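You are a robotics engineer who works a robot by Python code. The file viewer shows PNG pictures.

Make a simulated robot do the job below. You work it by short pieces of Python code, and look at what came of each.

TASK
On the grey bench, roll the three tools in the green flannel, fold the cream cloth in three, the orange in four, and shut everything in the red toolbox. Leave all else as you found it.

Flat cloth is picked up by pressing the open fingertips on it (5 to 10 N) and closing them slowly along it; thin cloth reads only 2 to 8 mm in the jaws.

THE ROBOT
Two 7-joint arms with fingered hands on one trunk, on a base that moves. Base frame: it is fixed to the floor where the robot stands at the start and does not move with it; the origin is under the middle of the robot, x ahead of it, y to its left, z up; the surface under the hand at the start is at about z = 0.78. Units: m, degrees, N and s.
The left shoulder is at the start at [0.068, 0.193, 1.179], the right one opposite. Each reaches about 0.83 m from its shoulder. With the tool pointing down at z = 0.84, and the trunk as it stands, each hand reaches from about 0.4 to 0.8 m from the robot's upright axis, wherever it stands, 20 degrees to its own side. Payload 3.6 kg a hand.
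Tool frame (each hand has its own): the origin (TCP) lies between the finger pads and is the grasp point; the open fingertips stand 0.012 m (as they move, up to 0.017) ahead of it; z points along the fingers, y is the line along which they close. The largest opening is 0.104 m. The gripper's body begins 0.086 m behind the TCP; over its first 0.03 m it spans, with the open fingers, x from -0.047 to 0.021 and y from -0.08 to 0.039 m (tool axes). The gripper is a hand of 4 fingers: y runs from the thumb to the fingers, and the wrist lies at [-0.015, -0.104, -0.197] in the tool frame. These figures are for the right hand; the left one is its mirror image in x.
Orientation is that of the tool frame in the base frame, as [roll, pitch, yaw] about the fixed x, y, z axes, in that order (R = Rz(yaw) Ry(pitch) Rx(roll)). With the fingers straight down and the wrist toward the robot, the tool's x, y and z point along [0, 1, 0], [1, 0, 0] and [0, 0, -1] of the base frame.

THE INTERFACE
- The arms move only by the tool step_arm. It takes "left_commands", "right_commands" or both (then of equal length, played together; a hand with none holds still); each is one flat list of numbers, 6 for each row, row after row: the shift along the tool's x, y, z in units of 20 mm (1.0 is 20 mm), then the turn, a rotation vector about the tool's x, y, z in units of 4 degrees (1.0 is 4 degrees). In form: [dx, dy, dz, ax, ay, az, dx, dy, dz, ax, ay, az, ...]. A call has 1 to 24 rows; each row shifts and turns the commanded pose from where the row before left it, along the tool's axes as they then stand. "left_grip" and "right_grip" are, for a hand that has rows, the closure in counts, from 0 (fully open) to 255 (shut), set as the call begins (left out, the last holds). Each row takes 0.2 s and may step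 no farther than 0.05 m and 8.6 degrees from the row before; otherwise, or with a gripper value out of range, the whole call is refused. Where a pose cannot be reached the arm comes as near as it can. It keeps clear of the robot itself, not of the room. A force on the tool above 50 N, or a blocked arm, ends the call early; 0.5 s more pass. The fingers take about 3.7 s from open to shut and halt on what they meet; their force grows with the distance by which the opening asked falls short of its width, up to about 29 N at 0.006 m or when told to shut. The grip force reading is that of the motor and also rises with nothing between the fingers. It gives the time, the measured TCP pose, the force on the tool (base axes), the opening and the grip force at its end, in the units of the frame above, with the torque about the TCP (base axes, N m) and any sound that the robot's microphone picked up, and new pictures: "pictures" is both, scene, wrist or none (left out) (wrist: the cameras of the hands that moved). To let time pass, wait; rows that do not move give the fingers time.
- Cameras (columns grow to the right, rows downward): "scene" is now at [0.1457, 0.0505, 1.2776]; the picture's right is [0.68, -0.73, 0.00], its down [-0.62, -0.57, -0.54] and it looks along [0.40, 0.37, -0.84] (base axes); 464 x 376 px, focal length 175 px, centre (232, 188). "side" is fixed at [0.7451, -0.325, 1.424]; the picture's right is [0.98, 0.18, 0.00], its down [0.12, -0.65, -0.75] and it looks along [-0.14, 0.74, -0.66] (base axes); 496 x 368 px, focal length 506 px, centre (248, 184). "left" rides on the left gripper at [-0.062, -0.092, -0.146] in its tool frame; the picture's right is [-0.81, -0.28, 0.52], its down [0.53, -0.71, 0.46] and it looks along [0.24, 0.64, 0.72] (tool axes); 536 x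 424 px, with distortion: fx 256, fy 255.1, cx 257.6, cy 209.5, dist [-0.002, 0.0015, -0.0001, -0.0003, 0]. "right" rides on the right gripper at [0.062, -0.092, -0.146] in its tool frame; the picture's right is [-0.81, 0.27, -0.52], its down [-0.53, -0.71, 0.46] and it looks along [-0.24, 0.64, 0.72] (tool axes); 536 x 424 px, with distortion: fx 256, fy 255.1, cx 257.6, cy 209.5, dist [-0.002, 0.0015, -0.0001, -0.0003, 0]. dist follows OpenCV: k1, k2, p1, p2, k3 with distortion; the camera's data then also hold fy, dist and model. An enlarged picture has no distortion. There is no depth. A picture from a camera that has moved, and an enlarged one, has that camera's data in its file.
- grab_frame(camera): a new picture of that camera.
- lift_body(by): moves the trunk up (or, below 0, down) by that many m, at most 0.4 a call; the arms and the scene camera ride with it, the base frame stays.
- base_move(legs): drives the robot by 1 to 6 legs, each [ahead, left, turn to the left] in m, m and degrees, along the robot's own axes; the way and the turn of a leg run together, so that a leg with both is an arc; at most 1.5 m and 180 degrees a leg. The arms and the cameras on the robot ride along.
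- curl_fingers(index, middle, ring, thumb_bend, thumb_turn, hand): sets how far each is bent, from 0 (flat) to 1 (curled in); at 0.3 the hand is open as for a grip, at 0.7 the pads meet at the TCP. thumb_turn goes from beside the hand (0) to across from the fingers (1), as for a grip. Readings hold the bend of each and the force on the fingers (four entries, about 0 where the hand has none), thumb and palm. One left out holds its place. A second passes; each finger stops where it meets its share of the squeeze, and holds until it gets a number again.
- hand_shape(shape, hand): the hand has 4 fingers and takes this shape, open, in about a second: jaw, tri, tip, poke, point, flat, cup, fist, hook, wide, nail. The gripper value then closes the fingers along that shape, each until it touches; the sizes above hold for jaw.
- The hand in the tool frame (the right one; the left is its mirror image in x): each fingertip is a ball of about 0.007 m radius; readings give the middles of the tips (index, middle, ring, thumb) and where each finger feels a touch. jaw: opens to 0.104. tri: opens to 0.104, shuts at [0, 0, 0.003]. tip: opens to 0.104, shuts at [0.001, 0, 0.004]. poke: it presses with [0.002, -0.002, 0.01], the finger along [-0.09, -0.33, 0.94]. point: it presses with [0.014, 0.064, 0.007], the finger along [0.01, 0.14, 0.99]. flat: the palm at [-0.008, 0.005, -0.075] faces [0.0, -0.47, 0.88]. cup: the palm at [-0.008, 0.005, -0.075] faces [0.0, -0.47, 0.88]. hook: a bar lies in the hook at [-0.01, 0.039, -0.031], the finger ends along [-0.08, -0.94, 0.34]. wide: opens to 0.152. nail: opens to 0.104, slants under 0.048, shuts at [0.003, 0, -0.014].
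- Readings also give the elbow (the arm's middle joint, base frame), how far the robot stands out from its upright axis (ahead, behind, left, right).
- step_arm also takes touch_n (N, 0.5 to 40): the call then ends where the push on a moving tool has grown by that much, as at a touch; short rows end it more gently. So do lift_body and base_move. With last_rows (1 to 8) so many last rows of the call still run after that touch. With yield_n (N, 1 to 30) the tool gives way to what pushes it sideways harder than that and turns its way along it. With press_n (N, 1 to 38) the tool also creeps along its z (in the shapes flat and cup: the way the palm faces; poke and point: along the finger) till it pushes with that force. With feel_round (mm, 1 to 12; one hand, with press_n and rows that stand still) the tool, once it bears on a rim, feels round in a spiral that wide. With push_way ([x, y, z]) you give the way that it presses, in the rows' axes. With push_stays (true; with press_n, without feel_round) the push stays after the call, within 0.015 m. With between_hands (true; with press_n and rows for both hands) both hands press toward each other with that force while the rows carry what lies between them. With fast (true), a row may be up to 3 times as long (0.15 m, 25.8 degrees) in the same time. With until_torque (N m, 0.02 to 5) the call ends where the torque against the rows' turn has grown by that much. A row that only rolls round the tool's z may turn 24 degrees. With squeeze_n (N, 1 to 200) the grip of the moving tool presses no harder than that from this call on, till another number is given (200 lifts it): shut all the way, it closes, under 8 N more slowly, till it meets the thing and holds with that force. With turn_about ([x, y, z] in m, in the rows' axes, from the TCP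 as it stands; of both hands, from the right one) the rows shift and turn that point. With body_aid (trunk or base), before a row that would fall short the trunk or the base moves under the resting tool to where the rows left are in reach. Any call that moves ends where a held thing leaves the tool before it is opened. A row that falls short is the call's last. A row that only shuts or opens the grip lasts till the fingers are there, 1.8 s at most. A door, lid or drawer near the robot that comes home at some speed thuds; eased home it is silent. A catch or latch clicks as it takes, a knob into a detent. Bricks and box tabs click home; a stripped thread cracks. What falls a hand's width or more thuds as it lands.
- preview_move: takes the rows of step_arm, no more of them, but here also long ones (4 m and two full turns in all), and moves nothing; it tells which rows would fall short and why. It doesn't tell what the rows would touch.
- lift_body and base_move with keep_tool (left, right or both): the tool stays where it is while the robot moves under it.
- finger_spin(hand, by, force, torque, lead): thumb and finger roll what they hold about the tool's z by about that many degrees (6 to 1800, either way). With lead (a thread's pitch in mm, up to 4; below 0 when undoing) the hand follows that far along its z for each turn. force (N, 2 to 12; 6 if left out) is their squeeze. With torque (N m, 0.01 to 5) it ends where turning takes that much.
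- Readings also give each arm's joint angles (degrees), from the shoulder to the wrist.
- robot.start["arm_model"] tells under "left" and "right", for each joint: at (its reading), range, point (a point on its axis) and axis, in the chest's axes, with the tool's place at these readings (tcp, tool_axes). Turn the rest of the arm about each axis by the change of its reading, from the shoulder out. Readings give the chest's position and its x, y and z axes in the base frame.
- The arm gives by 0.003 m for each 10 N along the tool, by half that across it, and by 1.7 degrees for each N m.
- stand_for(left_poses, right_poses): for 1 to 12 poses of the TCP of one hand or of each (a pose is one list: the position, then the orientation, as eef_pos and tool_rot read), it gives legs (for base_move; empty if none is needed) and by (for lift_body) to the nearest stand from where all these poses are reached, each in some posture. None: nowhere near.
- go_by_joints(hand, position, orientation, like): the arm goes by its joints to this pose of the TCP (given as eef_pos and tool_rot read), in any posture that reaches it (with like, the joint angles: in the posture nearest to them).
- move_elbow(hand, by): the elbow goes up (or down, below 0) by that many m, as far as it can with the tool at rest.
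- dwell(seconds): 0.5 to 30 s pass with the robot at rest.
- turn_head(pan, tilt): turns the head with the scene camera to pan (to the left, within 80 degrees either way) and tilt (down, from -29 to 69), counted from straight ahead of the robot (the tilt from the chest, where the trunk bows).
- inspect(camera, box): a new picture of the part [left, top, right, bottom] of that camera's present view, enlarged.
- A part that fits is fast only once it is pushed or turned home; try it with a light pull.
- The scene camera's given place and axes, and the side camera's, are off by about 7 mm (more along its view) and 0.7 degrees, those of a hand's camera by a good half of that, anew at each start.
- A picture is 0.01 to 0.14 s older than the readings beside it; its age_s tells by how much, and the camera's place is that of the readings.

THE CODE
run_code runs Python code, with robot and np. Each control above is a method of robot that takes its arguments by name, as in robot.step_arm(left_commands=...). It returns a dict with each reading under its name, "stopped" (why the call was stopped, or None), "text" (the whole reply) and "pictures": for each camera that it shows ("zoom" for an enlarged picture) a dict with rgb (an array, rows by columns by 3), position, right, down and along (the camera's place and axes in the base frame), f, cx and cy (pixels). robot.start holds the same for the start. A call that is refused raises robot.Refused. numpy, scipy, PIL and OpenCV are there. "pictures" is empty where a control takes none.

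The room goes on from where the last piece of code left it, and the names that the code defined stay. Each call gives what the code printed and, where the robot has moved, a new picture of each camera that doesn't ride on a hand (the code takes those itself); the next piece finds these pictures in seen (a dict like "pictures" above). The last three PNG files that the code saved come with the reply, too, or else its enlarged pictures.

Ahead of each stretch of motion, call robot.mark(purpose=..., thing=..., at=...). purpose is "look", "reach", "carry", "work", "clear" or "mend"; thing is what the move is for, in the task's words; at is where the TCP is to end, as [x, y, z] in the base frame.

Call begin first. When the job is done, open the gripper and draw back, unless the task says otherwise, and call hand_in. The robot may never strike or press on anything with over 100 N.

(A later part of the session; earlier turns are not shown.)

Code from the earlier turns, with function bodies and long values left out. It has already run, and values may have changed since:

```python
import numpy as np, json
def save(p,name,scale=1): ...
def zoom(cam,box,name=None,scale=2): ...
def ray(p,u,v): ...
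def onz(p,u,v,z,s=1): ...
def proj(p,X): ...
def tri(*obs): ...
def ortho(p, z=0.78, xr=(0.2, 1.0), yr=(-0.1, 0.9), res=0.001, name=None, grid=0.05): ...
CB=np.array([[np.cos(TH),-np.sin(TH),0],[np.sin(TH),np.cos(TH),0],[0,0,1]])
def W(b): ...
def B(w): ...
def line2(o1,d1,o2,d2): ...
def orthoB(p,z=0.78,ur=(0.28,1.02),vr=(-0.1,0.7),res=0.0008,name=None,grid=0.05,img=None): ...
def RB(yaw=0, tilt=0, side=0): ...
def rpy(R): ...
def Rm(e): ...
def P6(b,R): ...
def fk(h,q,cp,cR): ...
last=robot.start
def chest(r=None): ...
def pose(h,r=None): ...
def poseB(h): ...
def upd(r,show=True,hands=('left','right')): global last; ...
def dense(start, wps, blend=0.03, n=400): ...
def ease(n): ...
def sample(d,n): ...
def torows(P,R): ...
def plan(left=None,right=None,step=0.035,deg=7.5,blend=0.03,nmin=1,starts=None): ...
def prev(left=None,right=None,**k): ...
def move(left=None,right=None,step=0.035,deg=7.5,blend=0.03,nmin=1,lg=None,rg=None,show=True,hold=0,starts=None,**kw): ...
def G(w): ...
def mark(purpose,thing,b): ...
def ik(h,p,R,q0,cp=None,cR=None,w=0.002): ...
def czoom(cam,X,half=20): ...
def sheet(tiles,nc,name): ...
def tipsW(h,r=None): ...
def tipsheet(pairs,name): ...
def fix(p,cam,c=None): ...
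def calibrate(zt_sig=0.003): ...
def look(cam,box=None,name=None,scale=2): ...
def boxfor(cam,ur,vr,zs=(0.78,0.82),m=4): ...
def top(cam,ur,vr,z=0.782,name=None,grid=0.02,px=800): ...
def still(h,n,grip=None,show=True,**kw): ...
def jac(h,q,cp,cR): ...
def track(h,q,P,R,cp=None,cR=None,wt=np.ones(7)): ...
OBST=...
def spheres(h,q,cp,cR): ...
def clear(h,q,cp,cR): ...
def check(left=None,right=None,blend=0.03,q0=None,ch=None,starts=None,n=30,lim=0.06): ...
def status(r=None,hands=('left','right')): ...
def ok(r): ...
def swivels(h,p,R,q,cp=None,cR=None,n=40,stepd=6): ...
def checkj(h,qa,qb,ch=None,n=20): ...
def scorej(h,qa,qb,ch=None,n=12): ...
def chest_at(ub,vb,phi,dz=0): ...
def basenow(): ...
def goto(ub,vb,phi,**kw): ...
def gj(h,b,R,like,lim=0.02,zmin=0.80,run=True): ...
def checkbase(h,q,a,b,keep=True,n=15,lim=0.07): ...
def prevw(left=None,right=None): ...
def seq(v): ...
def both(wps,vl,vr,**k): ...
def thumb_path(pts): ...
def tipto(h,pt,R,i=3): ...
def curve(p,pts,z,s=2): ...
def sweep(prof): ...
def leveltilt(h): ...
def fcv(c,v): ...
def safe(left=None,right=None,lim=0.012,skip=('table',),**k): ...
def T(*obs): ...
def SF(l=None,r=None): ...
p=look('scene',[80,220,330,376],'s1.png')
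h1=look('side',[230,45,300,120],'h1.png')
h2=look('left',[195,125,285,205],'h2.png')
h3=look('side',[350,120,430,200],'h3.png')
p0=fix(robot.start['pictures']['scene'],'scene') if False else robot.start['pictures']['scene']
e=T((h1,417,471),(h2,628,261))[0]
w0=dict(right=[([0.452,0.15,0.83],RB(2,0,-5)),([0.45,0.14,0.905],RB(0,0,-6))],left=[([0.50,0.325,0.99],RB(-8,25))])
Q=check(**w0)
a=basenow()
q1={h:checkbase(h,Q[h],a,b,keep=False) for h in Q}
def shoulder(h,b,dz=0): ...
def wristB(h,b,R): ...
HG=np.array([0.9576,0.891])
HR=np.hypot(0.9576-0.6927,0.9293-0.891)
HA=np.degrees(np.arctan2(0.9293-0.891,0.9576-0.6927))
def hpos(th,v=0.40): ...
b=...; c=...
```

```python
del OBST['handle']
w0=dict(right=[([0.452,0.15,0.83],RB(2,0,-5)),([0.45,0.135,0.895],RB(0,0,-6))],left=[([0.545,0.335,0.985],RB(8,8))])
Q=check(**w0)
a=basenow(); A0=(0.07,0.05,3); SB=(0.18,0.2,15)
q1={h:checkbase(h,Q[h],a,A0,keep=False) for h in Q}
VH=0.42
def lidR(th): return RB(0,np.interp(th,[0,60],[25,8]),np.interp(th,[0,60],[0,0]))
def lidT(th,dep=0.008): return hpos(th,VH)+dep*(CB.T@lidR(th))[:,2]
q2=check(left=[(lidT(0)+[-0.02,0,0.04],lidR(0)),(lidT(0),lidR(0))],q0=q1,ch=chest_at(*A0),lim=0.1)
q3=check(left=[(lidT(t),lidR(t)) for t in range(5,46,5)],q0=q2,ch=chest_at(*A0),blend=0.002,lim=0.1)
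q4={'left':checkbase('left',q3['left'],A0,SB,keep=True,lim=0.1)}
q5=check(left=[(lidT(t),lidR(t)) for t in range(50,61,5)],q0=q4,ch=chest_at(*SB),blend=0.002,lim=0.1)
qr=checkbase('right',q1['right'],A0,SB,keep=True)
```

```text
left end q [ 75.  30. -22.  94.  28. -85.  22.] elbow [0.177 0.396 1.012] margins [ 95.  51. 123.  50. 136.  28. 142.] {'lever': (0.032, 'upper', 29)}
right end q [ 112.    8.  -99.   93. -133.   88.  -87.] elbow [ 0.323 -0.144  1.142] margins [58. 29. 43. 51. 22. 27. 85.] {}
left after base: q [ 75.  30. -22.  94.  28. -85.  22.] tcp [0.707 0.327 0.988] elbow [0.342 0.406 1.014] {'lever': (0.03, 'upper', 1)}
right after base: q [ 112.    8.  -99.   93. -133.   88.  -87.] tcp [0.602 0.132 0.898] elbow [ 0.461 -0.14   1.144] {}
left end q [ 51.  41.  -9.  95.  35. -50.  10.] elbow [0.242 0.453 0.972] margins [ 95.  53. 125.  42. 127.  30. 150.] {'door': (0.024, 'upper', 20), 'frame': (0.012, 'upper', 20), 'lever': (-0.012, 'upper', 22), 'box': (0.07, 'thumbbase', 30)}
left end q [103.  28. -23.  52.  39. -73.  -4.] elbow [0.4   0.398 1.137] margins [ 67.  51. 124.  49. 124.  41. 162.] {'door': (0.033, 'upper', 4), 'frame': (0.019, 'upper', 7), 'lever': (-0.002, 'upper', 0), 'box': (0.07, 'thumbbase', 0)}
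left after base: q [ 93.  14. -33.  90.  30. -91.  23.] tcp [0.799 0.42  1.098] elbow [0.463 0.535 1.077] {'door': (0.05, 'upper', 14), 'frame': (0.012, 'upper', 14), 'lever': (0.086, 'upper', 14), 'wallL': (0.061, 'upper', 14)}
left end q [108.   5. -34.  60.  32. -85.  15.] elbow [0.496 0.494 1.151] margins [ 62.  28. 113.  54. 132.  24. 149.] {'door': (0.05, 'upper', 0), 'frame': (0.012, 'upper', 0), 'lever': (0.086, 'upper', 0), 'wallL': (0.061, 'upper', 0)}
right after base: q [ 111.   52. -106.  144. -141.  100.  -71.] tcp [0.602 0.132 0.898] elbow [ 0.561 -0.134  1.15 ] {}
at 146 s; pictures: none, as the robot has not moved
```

```python
pc=look('scene',None,'a_scene.png')
for z in (0.66,0.70):
    print(z,'handle',B(onz(p0,740,648,z,2)).round(3),B(onz(p0,890,740,z,2)).round(3),'drawer',B(onz(p0,582,540,z,2)).round(3))
print('now', [B(onz(pc,773,678,z,2)).round(3) for z in (0.66,0.70)])
VH=0.41
for A0,SB,TH in [((0.15,0.02,6),(0.19,0.19,15),55),((0.13,0.02,3),(0.19,0.19,15),55)]:
    print('---',A0)
    q1={h:checkbase(h,Q[h],a,A0,keep=False) for h in Q}
    q2=check(left=[(lidT(0)+[-0.0,0,0.045],lidR(0)),(lidT(0),lidR(0))],q0=q1,ch=chest_at(*A0),lim=0.1)
    q3=check(left=[(lidT(t),lidR(t)) for t in range(5,TH+1,5)],q0=q2,ch=chest_at(*A0),blend=0.002,lim=0.1)
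    q4={'left':checkbase('left',q3['left'],A0,SB,keep=True,lim=0.1)}
    qr=checkbase('right',q1['right'],A0,SB,keep=True)
```

```text
0.66 handle [ 0.307 -0.338  0.66 ] [ 0.307 -0.514  0.66 ] drawer [ 0.323 -0.099  0.66 ]
0.7 handle [ 0.297 -0.315  0.7  ] [ 0.297 -0.479  0.7  ] drawer [ 0.312 -0.091  0.7  ]
now [array([ 0.31 , -0.346,  0.66 ]), array([ 0.297, -0.321,  0.7  ])]
--- (0.15, 0.02, 6)
left after base: q [ 75.  30. -22.  94.  28. -85.  22.] tcp [0.771 0.33  0.988] elbow [0.403 0.39  1.014] {'lever': (0.031, 'upper', 0)}
right after base: q [ 112.    8.  -99.   93. -133.   88.  -87.] tcp [0.677 0.13  0.898] elbow [ 0.55  -0.149  1.144] {}
left end q [ 37.  45.  -1. 108.  39. -51.  11.] elbow [0.243 0.445 0.967] margins [ 95.  53. 125.  33. 123.  30. 150.] {'door': (0.035, 'upper', 21), 'frame': (0.022, 'upper', 21), 'lever': (0.004, 'upper', 27), 'box': (0.07, 'thumbbase', 30)}
left end q [105.  30. -25.  56.  42. -80.  -3.] elbow [0.459 0.39  1.147] margins [ 65.  53. 122.  35. 118.  33. 160.] {'door': (0.037, 'upper', 5), 'frame': (0.018, 'upper', 9), 'lever': (0.004, 'upper', 0), 'box': (0.07, 'thumbbase', 0)}
left after base: q [102.  10. -35.  75.  33. -89.  20.] tcp [0.838 0.41  1.122] elbow [0.492 0.51  1.12 ] {'door': (0.069, 'upper', 14), 'frame': (0.035, 'upper', 14), 'wallL': (0.086, 'upper', 14)}
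right after base: q [ 113.   53. -104.  132. -140.   89.  -83.] tcp [0.677 0.13  0.898] elbow [ 0.57  -0.147  1.158] {}
--- (0.13, 0.02, 3)
left after base: q [ 75.  30. -22.  94.  28. -85.  22.] tcp [0.767 0.297 0.988] elbow [0.402 0.376 1.014] {'lever': (0.031, 'upper', 0)}
right after base: q [ 112.    8.  -99.   93. -133.   88.  -87.] tcp [0.662 0.102 0.898] elbow [ 0.521 -0.17   1.144] {}
left end q [ 37.  46.   1. 106.  39. -50.  10.] elbow [0.242 0.444 0.971] margins [ 95.  53. 125.  35. 123.  30. 150.] {'door': (0.036, 'upper', 22), 'frame': (0.024, 'upper', 21), 'lever': (0.004, 'upper', 26), 'box': (0.07, 'thumbbase', 30)}
left end q [107.  31. -25.  51.  41. -78.  -5.] elbow [0.455 0.38  1.157] margins [ 63.  54. 122.  38. 118.  35. 160.] {'door': (0.038, 'upper', 5), 'frame': (0.02, 'upper', 9), 'lever': (0.004, 'upper', 0), 'box': (0.07, 'thumbbase', 0)}
left after base: q [102.  10. -35.  75.  33. -89.  20.] tcp [0.838 0.41  1.122] elbow [0.492 0.509 1.12 ] {'door': (0.069, 'upper', 14), 'frame': (0.036, 'upper', 14), 'wallL': (0.087, 'upper', 14)}
right after base: q [ 113.   58. -105.  136. -141.   91.  -81.] tcp [0.662 0.102 0.898] elbow [ 0.554 -0.169  1.158] {}
at 146 s; pictures: a_scene.png
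```

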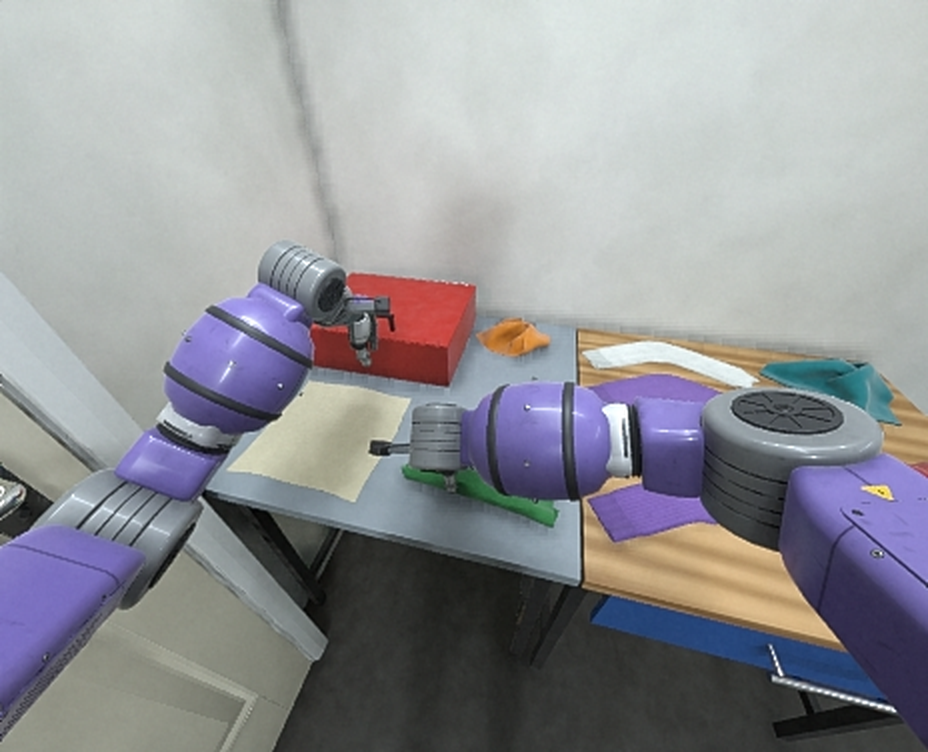

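```python
def lidR(th): return RB(0,np.interp(th,[0,60],[12,10]),0)
for A0,SB,TH in [((0.15,-0.01,8),(0.19,0.19,15),50),((0.14,0.0,6),(0.19,0.19,15),50)]:
    print('---',A0)
    q1={h:checkbase(h,Q[h],a,A0,keep=False) for h in Q}
    q2=check(left=[(lidT(0)+[-0.0,0,0.045],lidR(0)),(lidT(0),lidR(0))],q0=q1,ch=chest_at(*A0),lim=0.1)
    q3=check(left=[(lidT(t),lidR(t)) for t in range(5,TH+1,5)],q0=q2,ch=chest_at(*A0),blend=0.002,lim=0.1)
    q4={'left':checkbase('left',q3['left'],A0,SB,keep=True,lim=0.1)}
    qr=checkbase('right',q1['right'],A0,SB,keep=True)
```

```text
--- (0.15, -0.01, 8)
left after base: q [ 75.  30. -22.  94.  28. -85.  22.] tcp [0.76  0.322 0.988] elbow [0.39  0.369 1.014] {'lever': (0.031, 'upper', 0)}
right after base: q [ 112.    8.  -99.   93. -133.   88.  -87.] tcp [0.673 0.118 0.898] elbow [ 0.556 -0.165  1.144] {}
left end q [ 52.  45.  -7.  98.  46. -66.   4.] elbow [0.281 0.422 0.988] margins [ 95.  53. 125.  44. 117.  30. 150.] {'door': (0.07, 'upper', 22), 'frame': (0.049, 'upper', 21), 'lever': (0.048, 'upper', 29), 'box': (0.079, 'thumbbase', 30)}
left end q [102.  31. -22.  59.  43. -80.  -6.] elbow [0.44  0.376 1.132] margins [ 68.  54. 125.  46. 116.  33. 166.] {'door': (0.072, 'upper', 0), 'frame': (0.05, 'upper', 7), 'lever': (0.048, 'upper', 0), 'box': (0.079, 'thumbbase', 0)}
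left after base: q [ 97.  12. -34.  84.  32. -92.  22.] tcp [0.818 0.41  1.111] elbow [0.483 0.518 1.096] {'door': (0.066, 'upper', 14), 'frame': (0.03, 'upper', 14), 'wallL': (0.078, 'upper', 14)}
right after base: q [ 114.   56. -105.  134. -141.   87.  -85.] tcp [0.673 0.118 0.898] elbow [ 0.56  -0.162  1.16 ] {}
--- (0.14, 0.0, 6)
left after base: q [ 75.  30. -22.  94.  28. -85.  22.] tcp [0.761 0.31  0.988] elbow [0.393 0.37  1.014] {'lever': (0.031, 'upper', 0)}
right after base: q [ 112.    8.  -99.   93. -133.   88.  -87.] tcp [0.667 0.11  0.898] elbow [ 0.54  -0.169  1.144] {}
left end q [ 51.  45.  -6.  99.  45. -66.   6.] elbow [0.281 0.429 0.988] margins [ 95.  53. 125.  44. 118.  30. 150.] {'door': (0.063, 'upper', 23), 'frame': (0.041, 'upper', 22), 'lever': (0.044, 'upper', 29), 'box': (0.079, 'thumbbase', 30)}
left end q [101.  32. -22.  59.  42. -80.  -5.] elbow [0.439 0.381 1.131] margins [ 69.  55. 125.  45. 117.  33. 166.] {'door': (0.065, 'upper', 0), 'frame': (0.043, 'upper', 6), 'lever': (0.044, 'upper', 0), 'box': (0.079, 'thumbbase', 0)}
left after base: q [ 97.  12. -33.  84.  32. -92.  22.] tcp [0.818 0.41  1.111] elbow [0.483 0.518 1.095] {'door': (0.066, 'upper', 14), 'frame': (0.03, 'upper', 14), 'wallL': (0.078, 'upper', 14)}
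right after base: q [ 113.   57. -105.  135. -141.   88.  -83.] tcp [0.667 0.11  0.898] elbow [ 0.556 -0.167  1.159] {}
at 146 s; pictures: none, as the robot has not moved
```

```python
mark('carry','green flannel roll',[0.667,0.11,0.898])
r=safe(**w0,step=0.015,lg=G(0.04))
A0=(0.14,0.0,6)
r=goto(*A0)
pr=look('right',[40,150,440,424],'a_right.png')
pl=look('left',None,'a_left.png')
```

```text
10 rows
t 148.1 stopped: None 
  left B [0.5451 0.3356 0.9851] y [0.98 0.13 0.14] z [ 0.14  0.02 -0.99] F [-0.3  0.1  0.3] w 0.0394 gf 0.0 ff [0.0, 0.0, 0.1, 0.1, 0.0, 0.1]
      q [74.8, 30.5, -21.9, 93.6, 27.9, -85.1, 22.1] elbow [0.177 0.396 1.012]
  right B [0.4503 0.1338 0.8948] y [1. 0. 0.] z [ 0.   -0.09 -1.  ] F [-0.2  0.1 -0.9] w 0.0215 gf 9.6 ff [6.9, 7.5, 0.0, 0.0, 0.1, 0.0]
      q [111.7, 9.1, -99.0, 93.7, -133.3, 87.6, -86.5] elbow [ 0.323 -0.147  1.143]
t 154.3 stopped: stopped in leg 1: the robot was blocked (the scanner: something stands in the base's way); the commanded pose is now the measured one 
  left B [0.7332 0.3156 0.9853] y [0.98 0.14 0.14] z [ 0.14  0.02 -0.99] F [-0.3 -0.1  0.5] w 0.0394 gf 0.1 ff [0.0, 0.1, 0.0, 0.0, 0.0, 0.0]
      q [74.8, 30.4, -21.9, 93.6, 27.8, -85.2, 22.1] elbow [0.365 0.374 1.012]
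  right B [0.6394 0.114  0.8942] y [1.   0.01 0.  ] z [ 0.   -0.09 -1.  ] F [-0.1  0.1 -0.7] w 0.0211 gf 10.2 ff [6.7, 7.6, 0.0, 0.1, 0.1, 0.0]
      q [111.7, 9.0, -99.0, 93.7, -133.3, 87.6, -86.5] elbow [ 0.515 -0.168  1.142]
base [0.119 0.001 6.1  ]
at 154 s; pictures: scene, side, a_right.png, a_left.png
```

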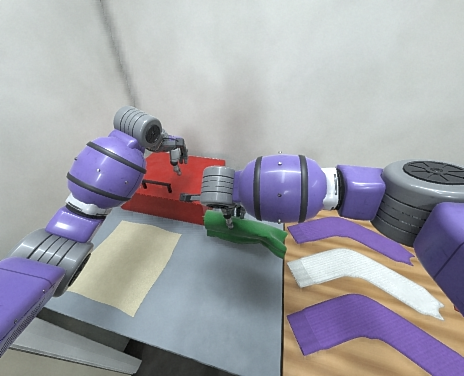

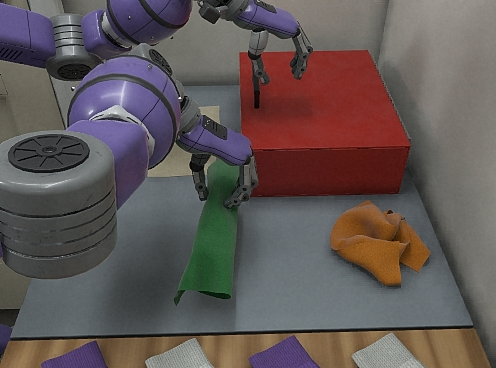

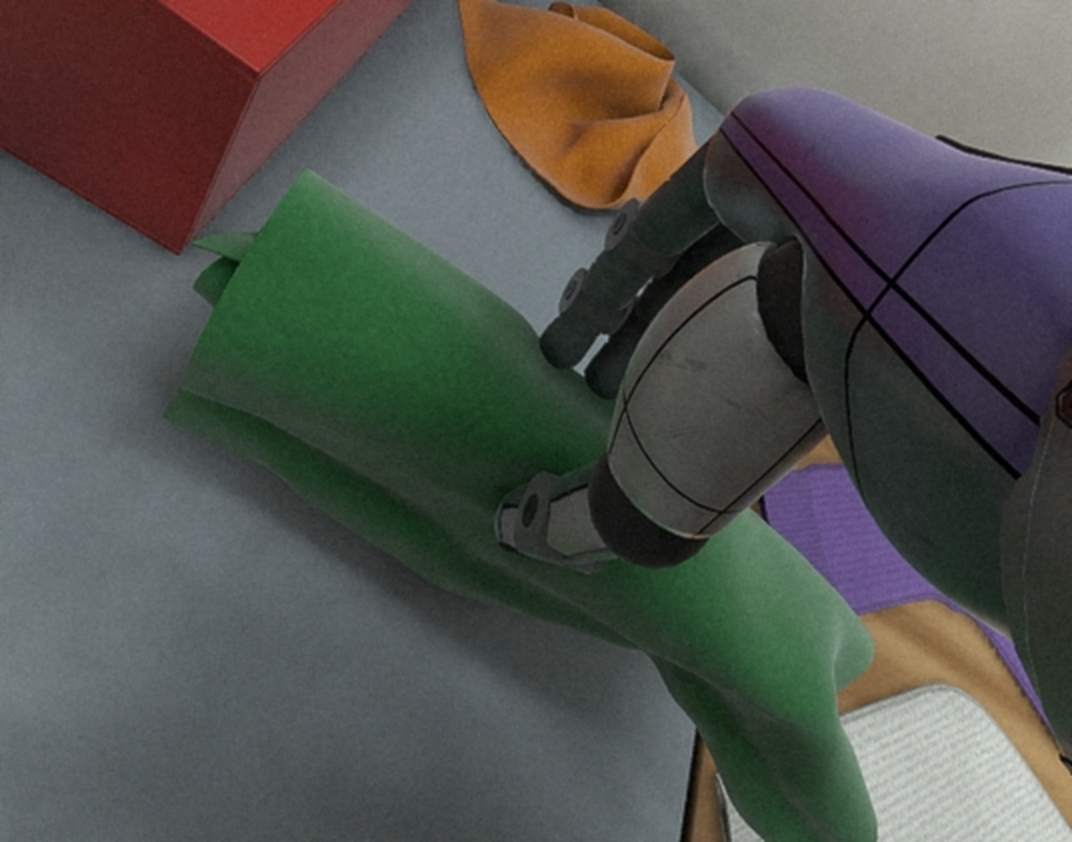

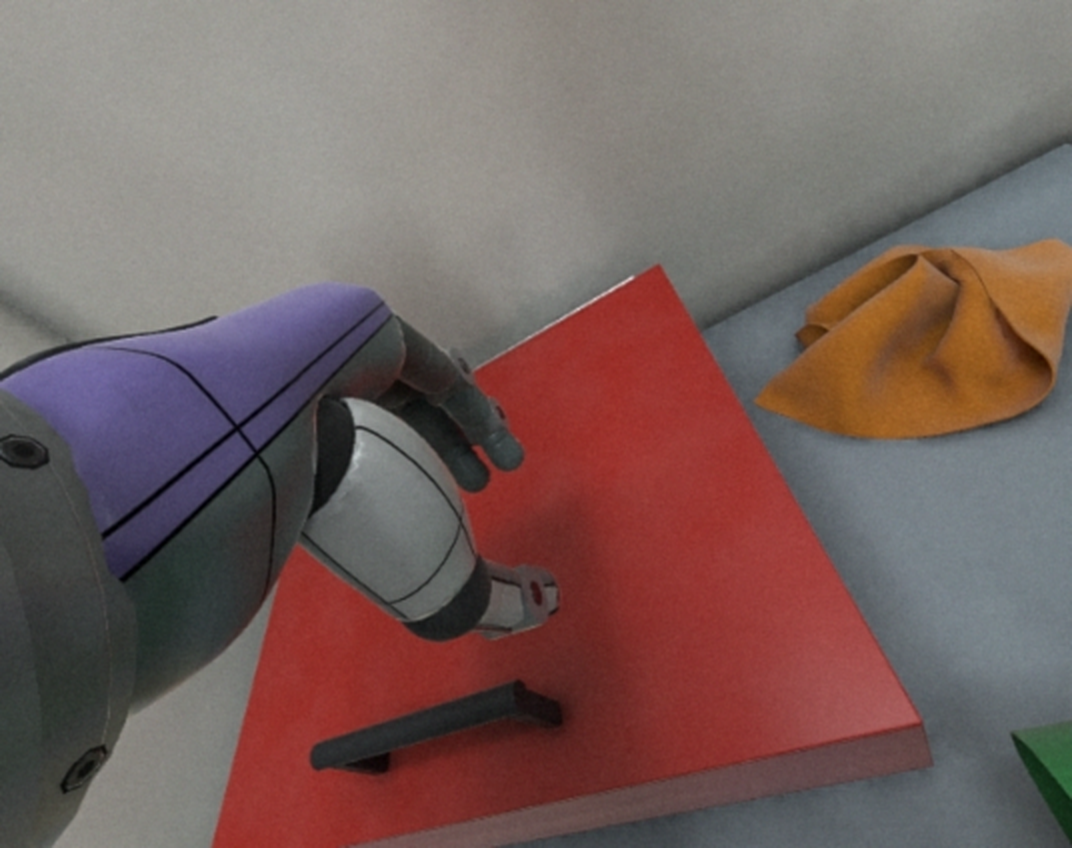

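```python
print([l for l in r['text'].split('\n') if 'right' in l or 'stop' in l or 'stands' in l or 'sound' in l])
p1=look('side',[160,150,280,315],'a_end.png')
pc=look('scene',[190,185,300,270],'a_scene.png')
pl=look('left',[456,300,536,424],'a_left.png')
```

```text
['right_eef_pos: [0.6038, 0.2392, 0.8942]', 'right_tool_rot: [179.9, 5.4, 102.1]', 'right_contact_force: [-0.1, 0.1, -0.7]', 'right_torque: [0.03, 0.0, -0.01]', 'right_width: 0.0211', 'right_finger_force: 10.2', 'right_shape: jaw', 'right_bend: [0.64, 0.62, 0.72, 0.55, 1.0]', 'right_finger forces: [6.7, 7.6, 0.0, 0.1, 0.1, 0.0]', 'right_fingertips: [[0.0053, 0.0135, 0.0043], [-0.0112, 0.0141, 0.0068], [-0.027, 0.001, 0.0006], [-0.0002, -0.035, 0.0025]]', 'right_touch: [[0.01, 0.0144, 0.0123], [-0.0121, 0.0131, 0.0157], -, -]', 'right_joint angles: [111.7, 9.0, -99.0, 93.7, -133.3, 87.6, -86.5]', 'right_elbow: [0.5381, -0.062, 1.142]', 'stands out: [0.71, 0.26, 0.42, 0.27]', 'stops so far: 2', "stopped in leg 1: the robot was blocked (the scanner: something stands in the base's way); the commanded pose is now the measured one"]
at 154 s; pictures: a_end.png, a_scene.png, a_left.png
```

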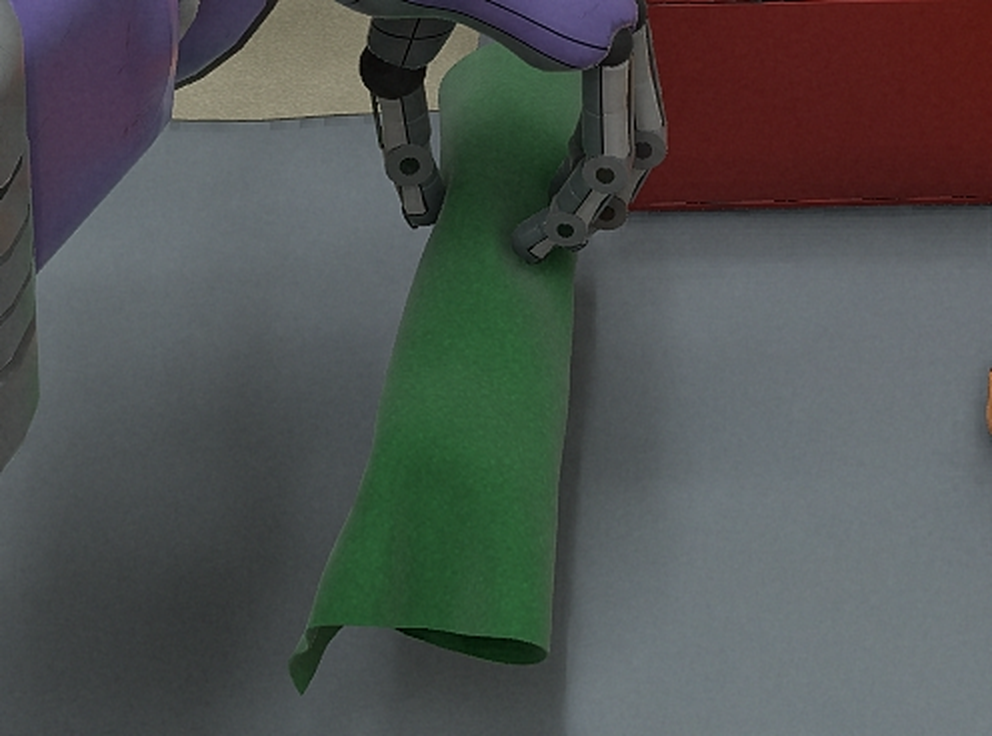

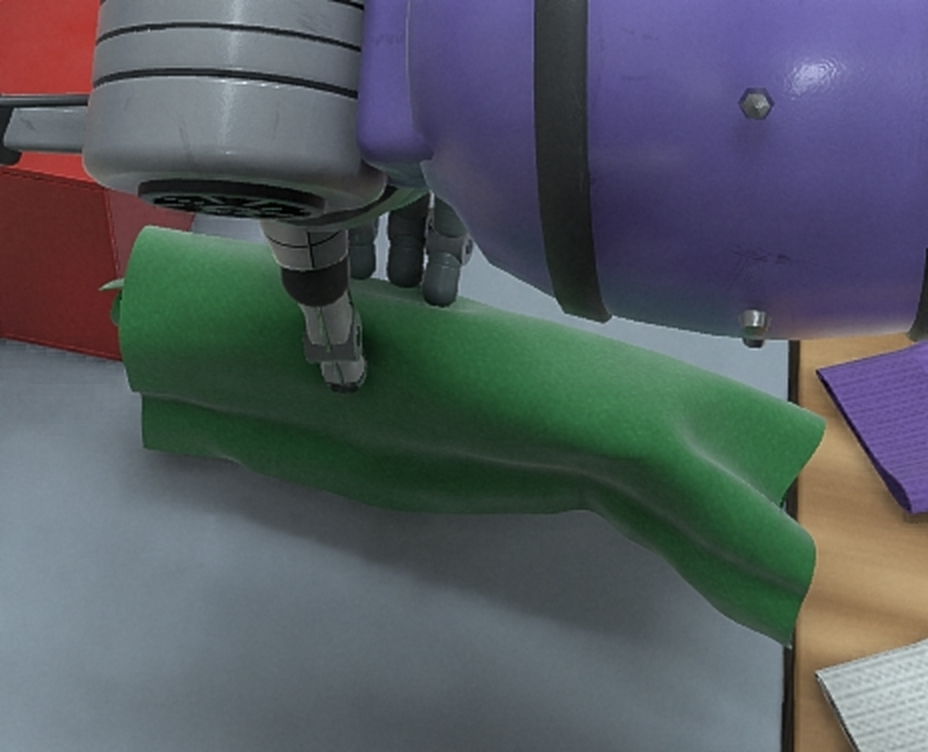

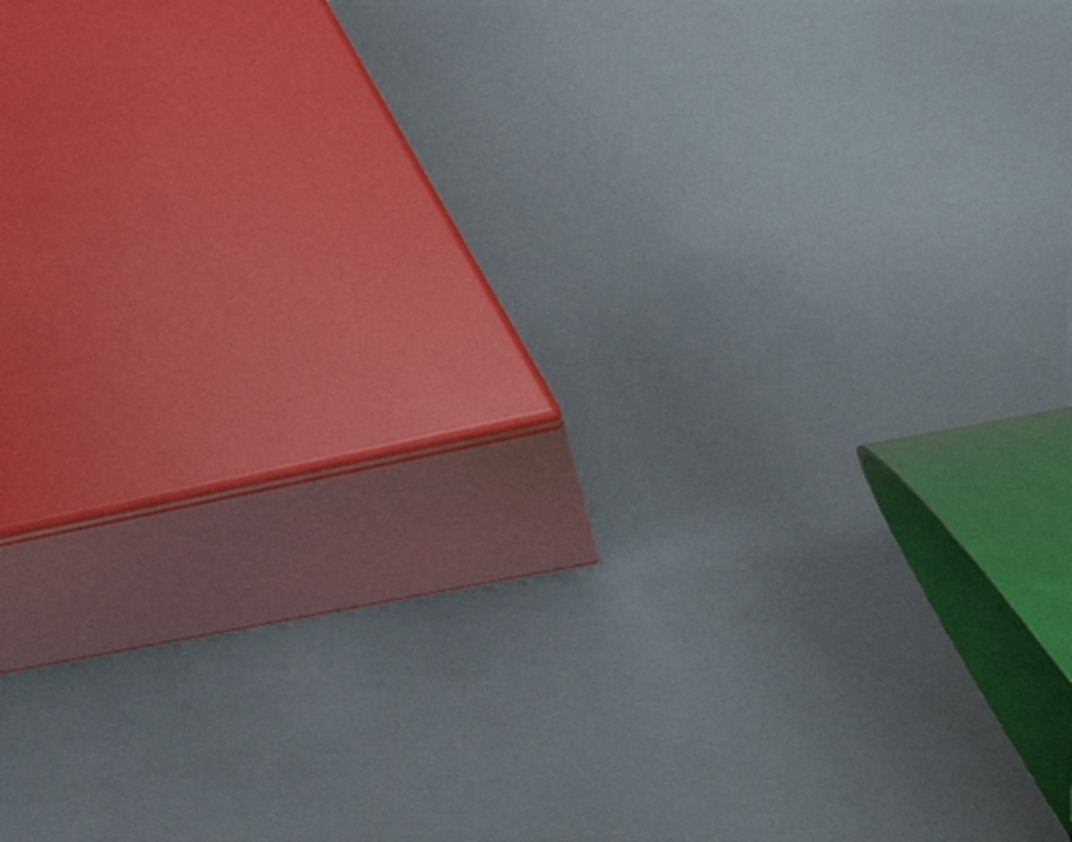

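```python
RS=RB(4,0,-6)
wp=[([0.655,0.12,0.868],RS),([0.60,0.122,0.845],RS),([0.553,0.124,0.822],RS),([0.535,0.124,0.813],RB(4,0,-4))]
check(right=wp)
mark('mend','green flannel roll',[0.53,0.124,0.805])
r=safe(right=wp,step=0.012,blend=0.012)
r=move(right=[([0.527,0.124,0.80],RB(4,0,-2))],step=0.004,touch_n=2)
p1=look('side',[80,170,260,335],'a_end.png')
pr=look('right',[40,150,440,424],'a_right.png')
print(np.round([B(t) for t in tipsW('right')],4))
```

```text
right end q [ 102.    6. -107.  106. -145.   92.  -71.] elbow [ 0.502 -0.155  1.086] margins [58. 29. 40. 38. 19. 23. 83.] {}
17 rows
t 158.2 stopped: None 
  right B [0.5351 0.1239 0.8125] y [1.   0.07 0.  ] z [ 0.   -0.07 -1.  ] F [ 0.1 -0.  -0.5] w 0.0211 gf 10.2 ff [6.7, 7.6, 0.0, 0.0, 0.1, 0.1]
      q [102.2, 6.1, -107.5, 105.6, -144.3, 91.9, -70.9] elbow [ 0.502 -0.154  1.088]
5 rows
t 159.5 stopped: stopped in row 4 (right hand): the force on the tool changed by as much as was asked; the commanded pose now lies on the row's line, as far along as the tool got 
  right B [0.532  0.1248 0.809 ] y [1.   0.07 0.  ] z [ 0.01 -0.06 -1.  ] F [0.3 0.5 2.1] w 0.0175 gf 9.6 ff [0.0, 9.4, 0.0, 0.0, 0.1, 0.0]
      q [101.8, 6.3, -108.0, 106.1, -145.3, 91.4, -70.1] elbow [ 0.502 -0.155  1.085]
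[[0.5386 0.1313 0.8056]
 [0.548  0.1138 0.8012]
 [0.534  0.0981 0.8109]
 [0.4993 0.1232 0.8056]]
at 160 s; pictures: scene, side, a_end.png, a_right.png
```

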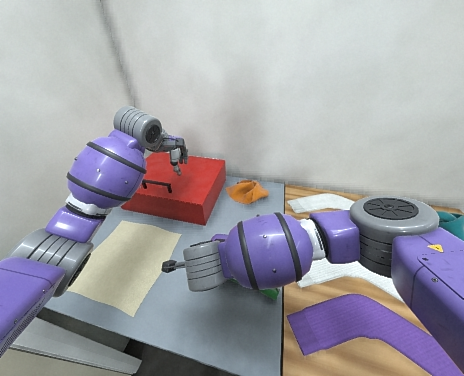

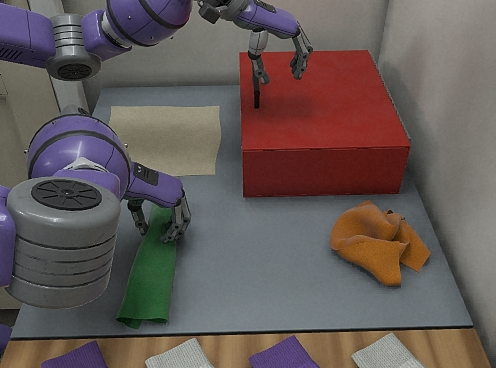

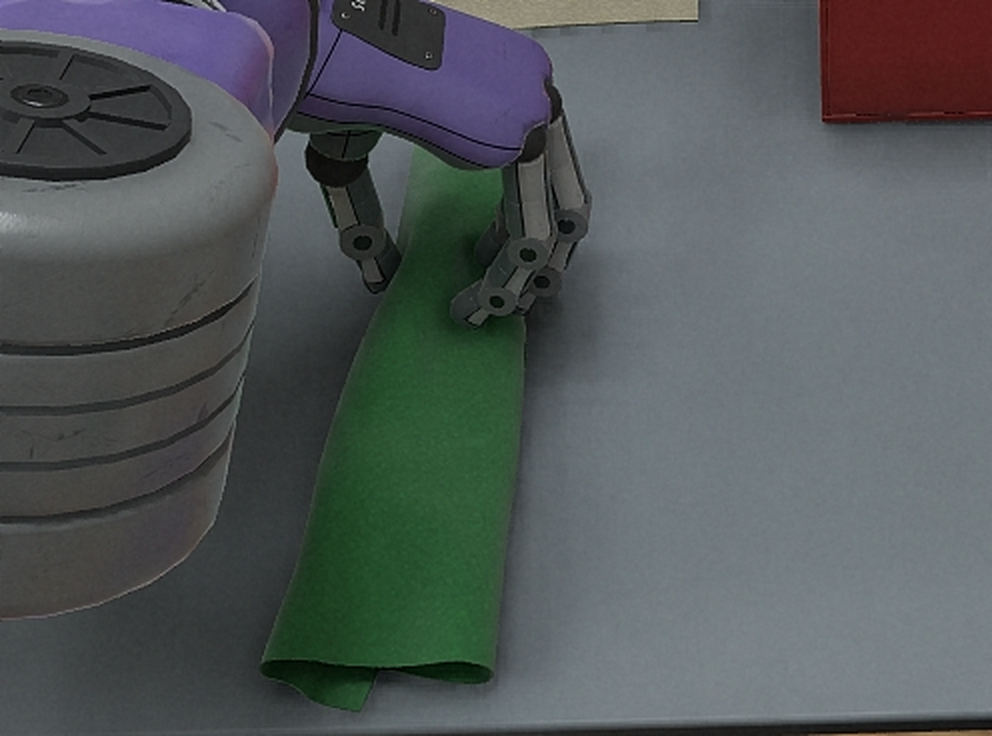

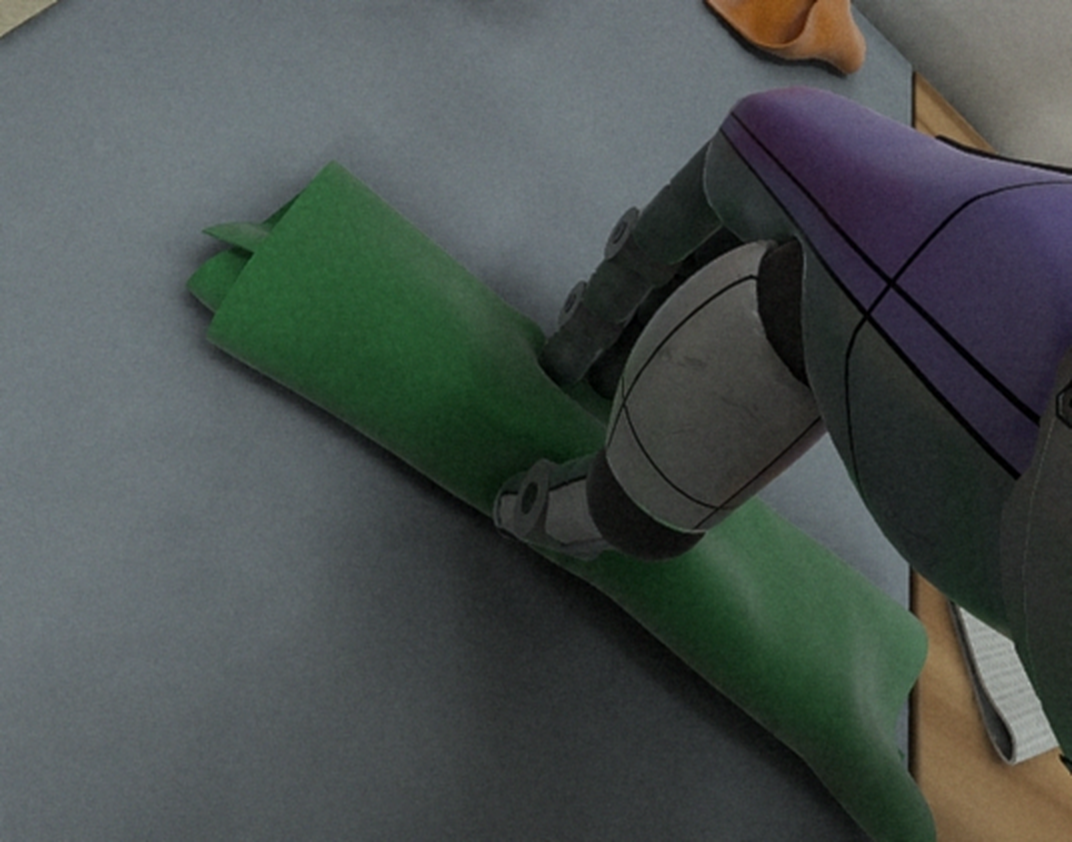

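```python
mark('clear','green flannel roll',[0.56,0.10,0.90])
r=still('right',4,grip=G(0.06))
def lidR(th): return RB(0,np.interp(th,[0,50],[10,15]),0)
VH=0.405
wl=[(lidT(0)+[-0.006,0,0.05],lidR(0)),(lidT(0)+[-0.004,0,0.028],lidR(0))]
wr=[([0.534,0.124,0.85],RB(4,0,-2)),([0.565,0.085,0.90],RB(8,8,0))]
Q=check(left=wl,right=wr,lim=0.1)
check(left=[(lidT(t),lidR(t)) for t in range(0,51,5)],q0=Q,blend=0.002,lim=0.1)
p1=look('side',[80,170,260,335],'a_end.png')
```

```text
t 161.6 stopped: None 
  right B [0.532  0.1244 0.808 ] y [1.   0.07 0.  ] z [ 0.01 -0.05 -1.  ] F [-0.3  0.2  0.2] w 0.0601 gf 0.1 ff [0.0, 0.1, 0.1, 0.0, 0.1, 0.0]
      q [101.6, 6.6, -108.0, 106.4, -145.6, 90.9, -69.9] elbow [ 0.502 -0.157  1.084]
left end q [ 61.  43. -10.  94.  44. -73.   5.] elbow [0.292 0.425 1.001] margins [ 95.  53. 125.  48. 119.  30. 150.] {'door': (0.072, 'upper', 25), 'frame': (0.049, 'upper', 25), 'lever': (0.055, 'upper', 28)}
right end q [ 112.   19. -104.  122. -147.   92.  -73.] elbow [ 0.513 -0.221  1.141] margins [58. 30. 39. 22. 17. 21. 99.] {'table': (0.08, 'knuck', 0)}
left end q [102.  29. -21.  55.  40. -73.  -6.] elbow [0.421 0.371 1.13 ] margins [ 68.  52. 126.  50. 120.  37. 166.] {'door': (0.072, 'upper', 0), 'frame': (0.051, 'upper', 0), 'lever': (0.054, 'upper', 3), 'box': (0.085, 'knuck', 4)}
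at 162 s; pictures: scene, side, a_end.png
```

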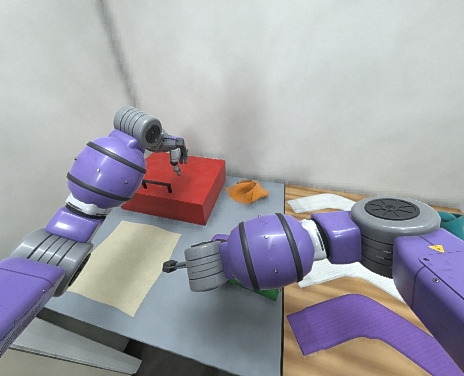

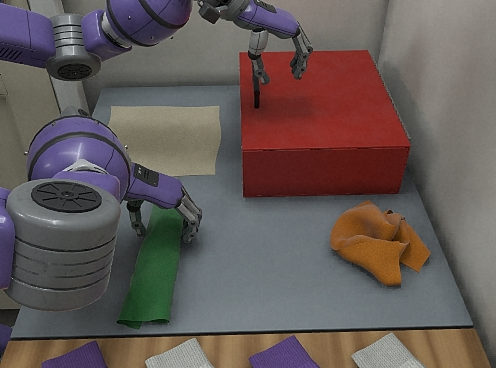

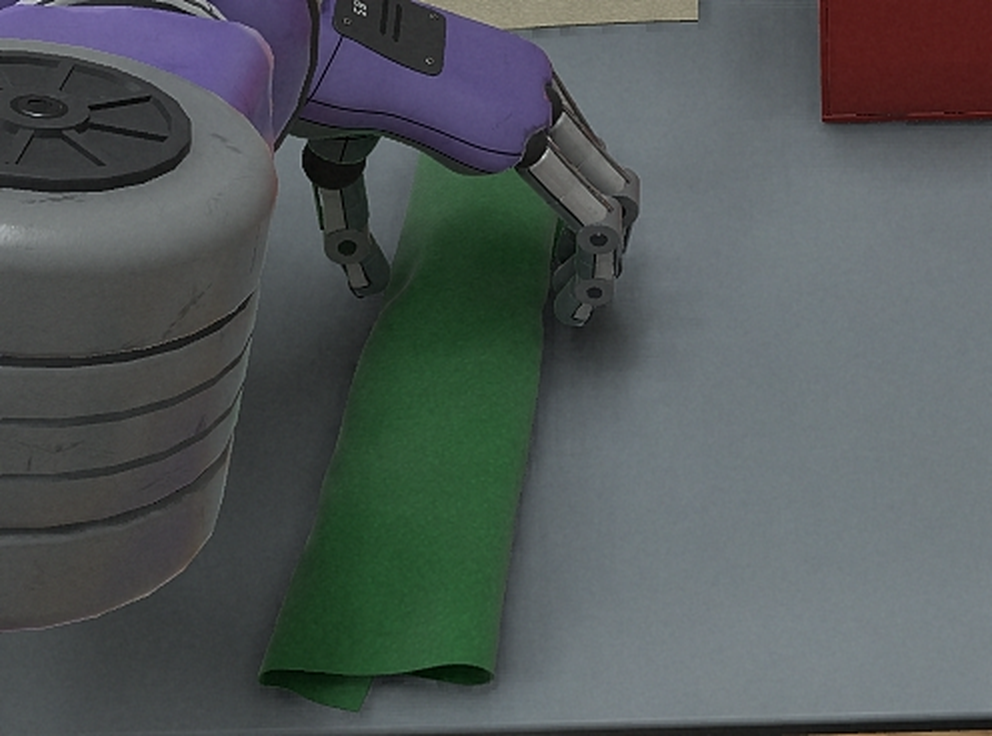

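```python
wr=[([0.534,0.124,0.85],RB(4,0,-2)),([0.60,0.09,0.91],RB(8,10,0))]
mark('reach','red toolbox lid handle',lidT(0))
r=safe(left=wl,right=wr,step=0.02,blend=0.015)
h1=look('side',[205,20,325,130],'h1.png')
h2=look('left',[180,200,360,360],'h2.png')
top('side',(0.44,0.64),(-0.08,0.26),0.79,'a_top.png')
```

```text
10 rows
t 164.0 stopped: None 
  left B [0.6899 0.4052 0.949 ] y [ 0.99 -0.    0.17] z [ 0.17 -0.   -0.99] F [-0.4 -0.   0.3] w 0.0394 gf 0.0 ff [0.1, 0.1, 0.0, 0.0, 0.0, 0.0]
      q [61.3, 42.7, -10.5, 94.3, 44.2, -72.7, 5.3] elbow [0.292 0.425 1.001]
  right B [0.6004 0.0901 0.9101] y [0.98 0.14 0.17] z [ 0.17  0.02 -0.99] F [-0.1  0.2  0.2] w 0.0601 gf 0.0 ff [0.0, 0.0, 0.0, 0.0, 0.1, 0.0]
      q [113.4, 18.9, -103.7, 116.4, -146.6, 87.4, -76.5] elbow [ 0.513 -0.222  1.15 ]
at 164 s; pictures: scene, side, h1.png, h2.png, a_top.png
```

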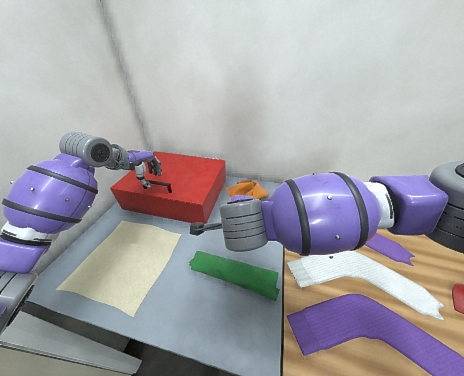

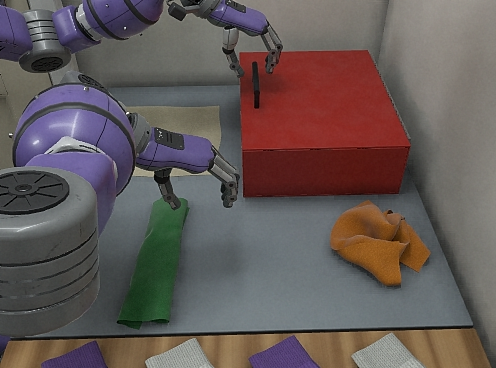

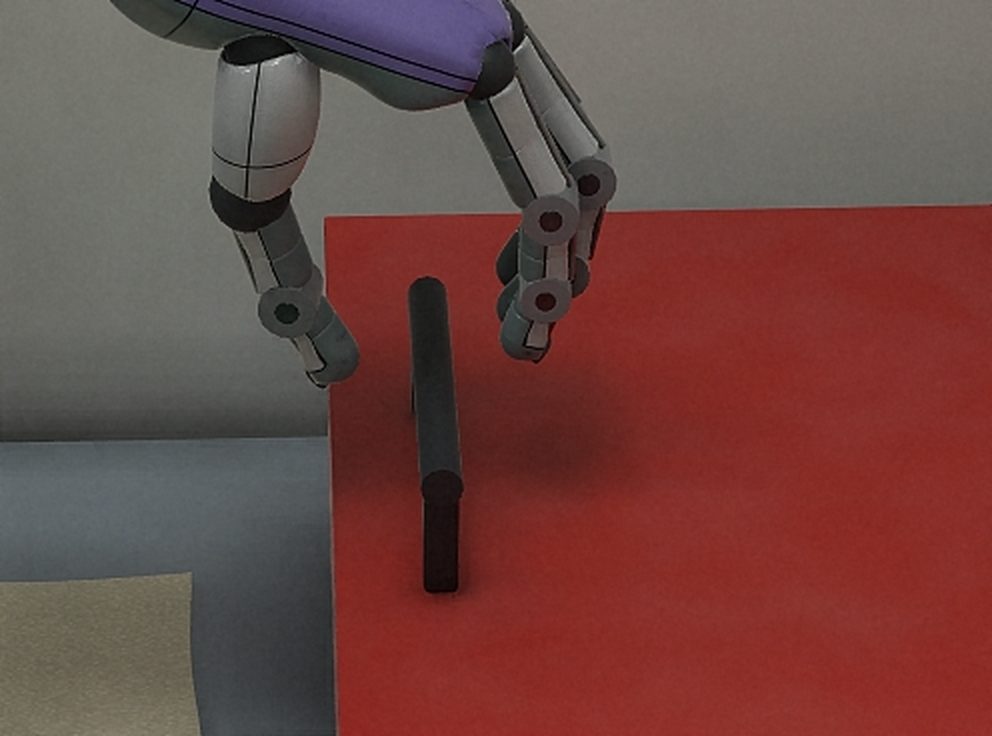

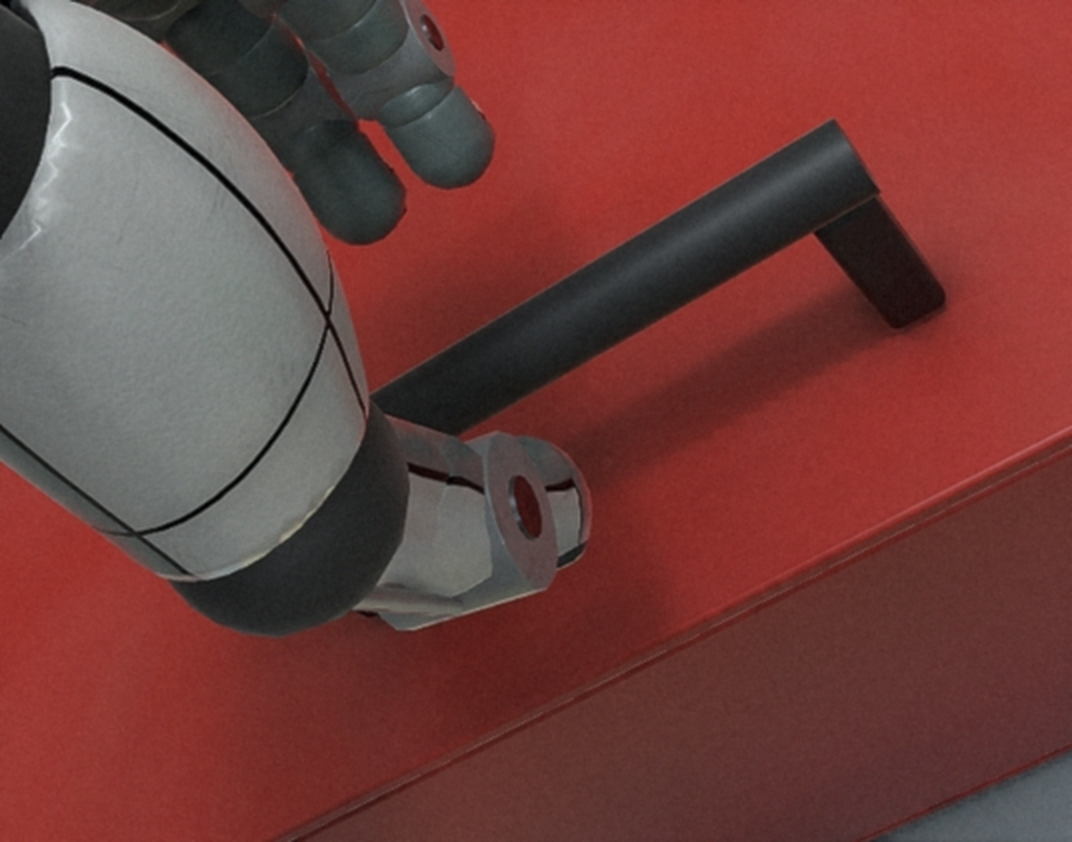

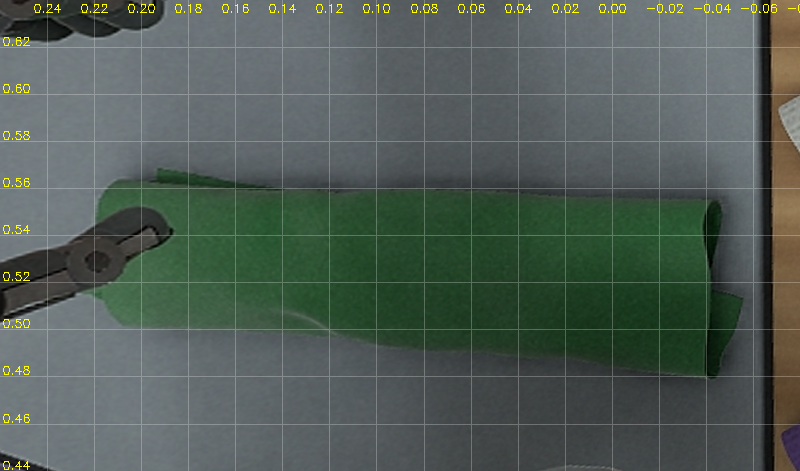

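```python
r=ok(move(left=[(lidT(0),lidR(0))],step=0.012))
r=still('left',6,grip=255,squeeze_n=20)
r=still('left',2)
for k in ('left_fingertips','left_touch','left_mean force','left_torque'): print(k,r.get(k))
h1=look('side',[205,20,325,130],'h1.png')
```

```text
4 rows
t 165.1 stopped: None 
  left B [0.6942 0.4053 0.9218] y [ 0.99 -0.    0.17] z [ 0.17 -0.   -0.99] F [-0.6 -0.2  0.2] w 0.0394 gf 0.1 ff [0.0, 0.1, 0.0, 0.0, 0.0, 0.1]
      q [59.2, 41.6, -11.0, 92.0, 43.1, -68.9, 4.2] elbow [0.289 0.42  0.992]
t 168.4 stopped: None 
  left B [0.6937 0.4054 0.9203] y [ 0.99 -0.    0.17] z [ 0.17 -0.   -0.99] F [-1.8  1.9  0.5] w 0.0 gf 20.4 ff [2.9, 0.0, 2.8, 0.0, 15.6, 0.1]
      q [59.0, 41.6, -10.9, 92.1, 43.1, -68.8, 4.2] elbow [0.287 0.419 0.991]
t 169.8 stopped: None 
  left B [0.694  0.4043 0.9207] y [0.99 0.   0.17] z [ 0.17 -0.   -0.99] F [-1.3 -0.7  0. ] w 0.0 gf 19.9 ff [3.5, 0.0, 2.4, 0.0, 0.1, 0.1]
      q [59.1, 41.5, -11.0, 92.1, 43.1, -68.8, 4.2] elbow [0.288 0.419 0.991]
left_fingertips [[-0.004, 0.0037, 0.0024], [0.0109, 0.0002, 0.0017], [0.0269, 0.0009, -0.0014], [0.0013, -0.0029, 0.0007]]
left_touch [[-0.0063, 0.0079, -0.0134], None, [0.0288, 0.0049, -0.0103], None]
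left_mean force [-1.1, 1.34, 0.29]
left_torque [0.04, -0.05, -0.01]
at 170 s; pictures: scene, side, h1.png
```

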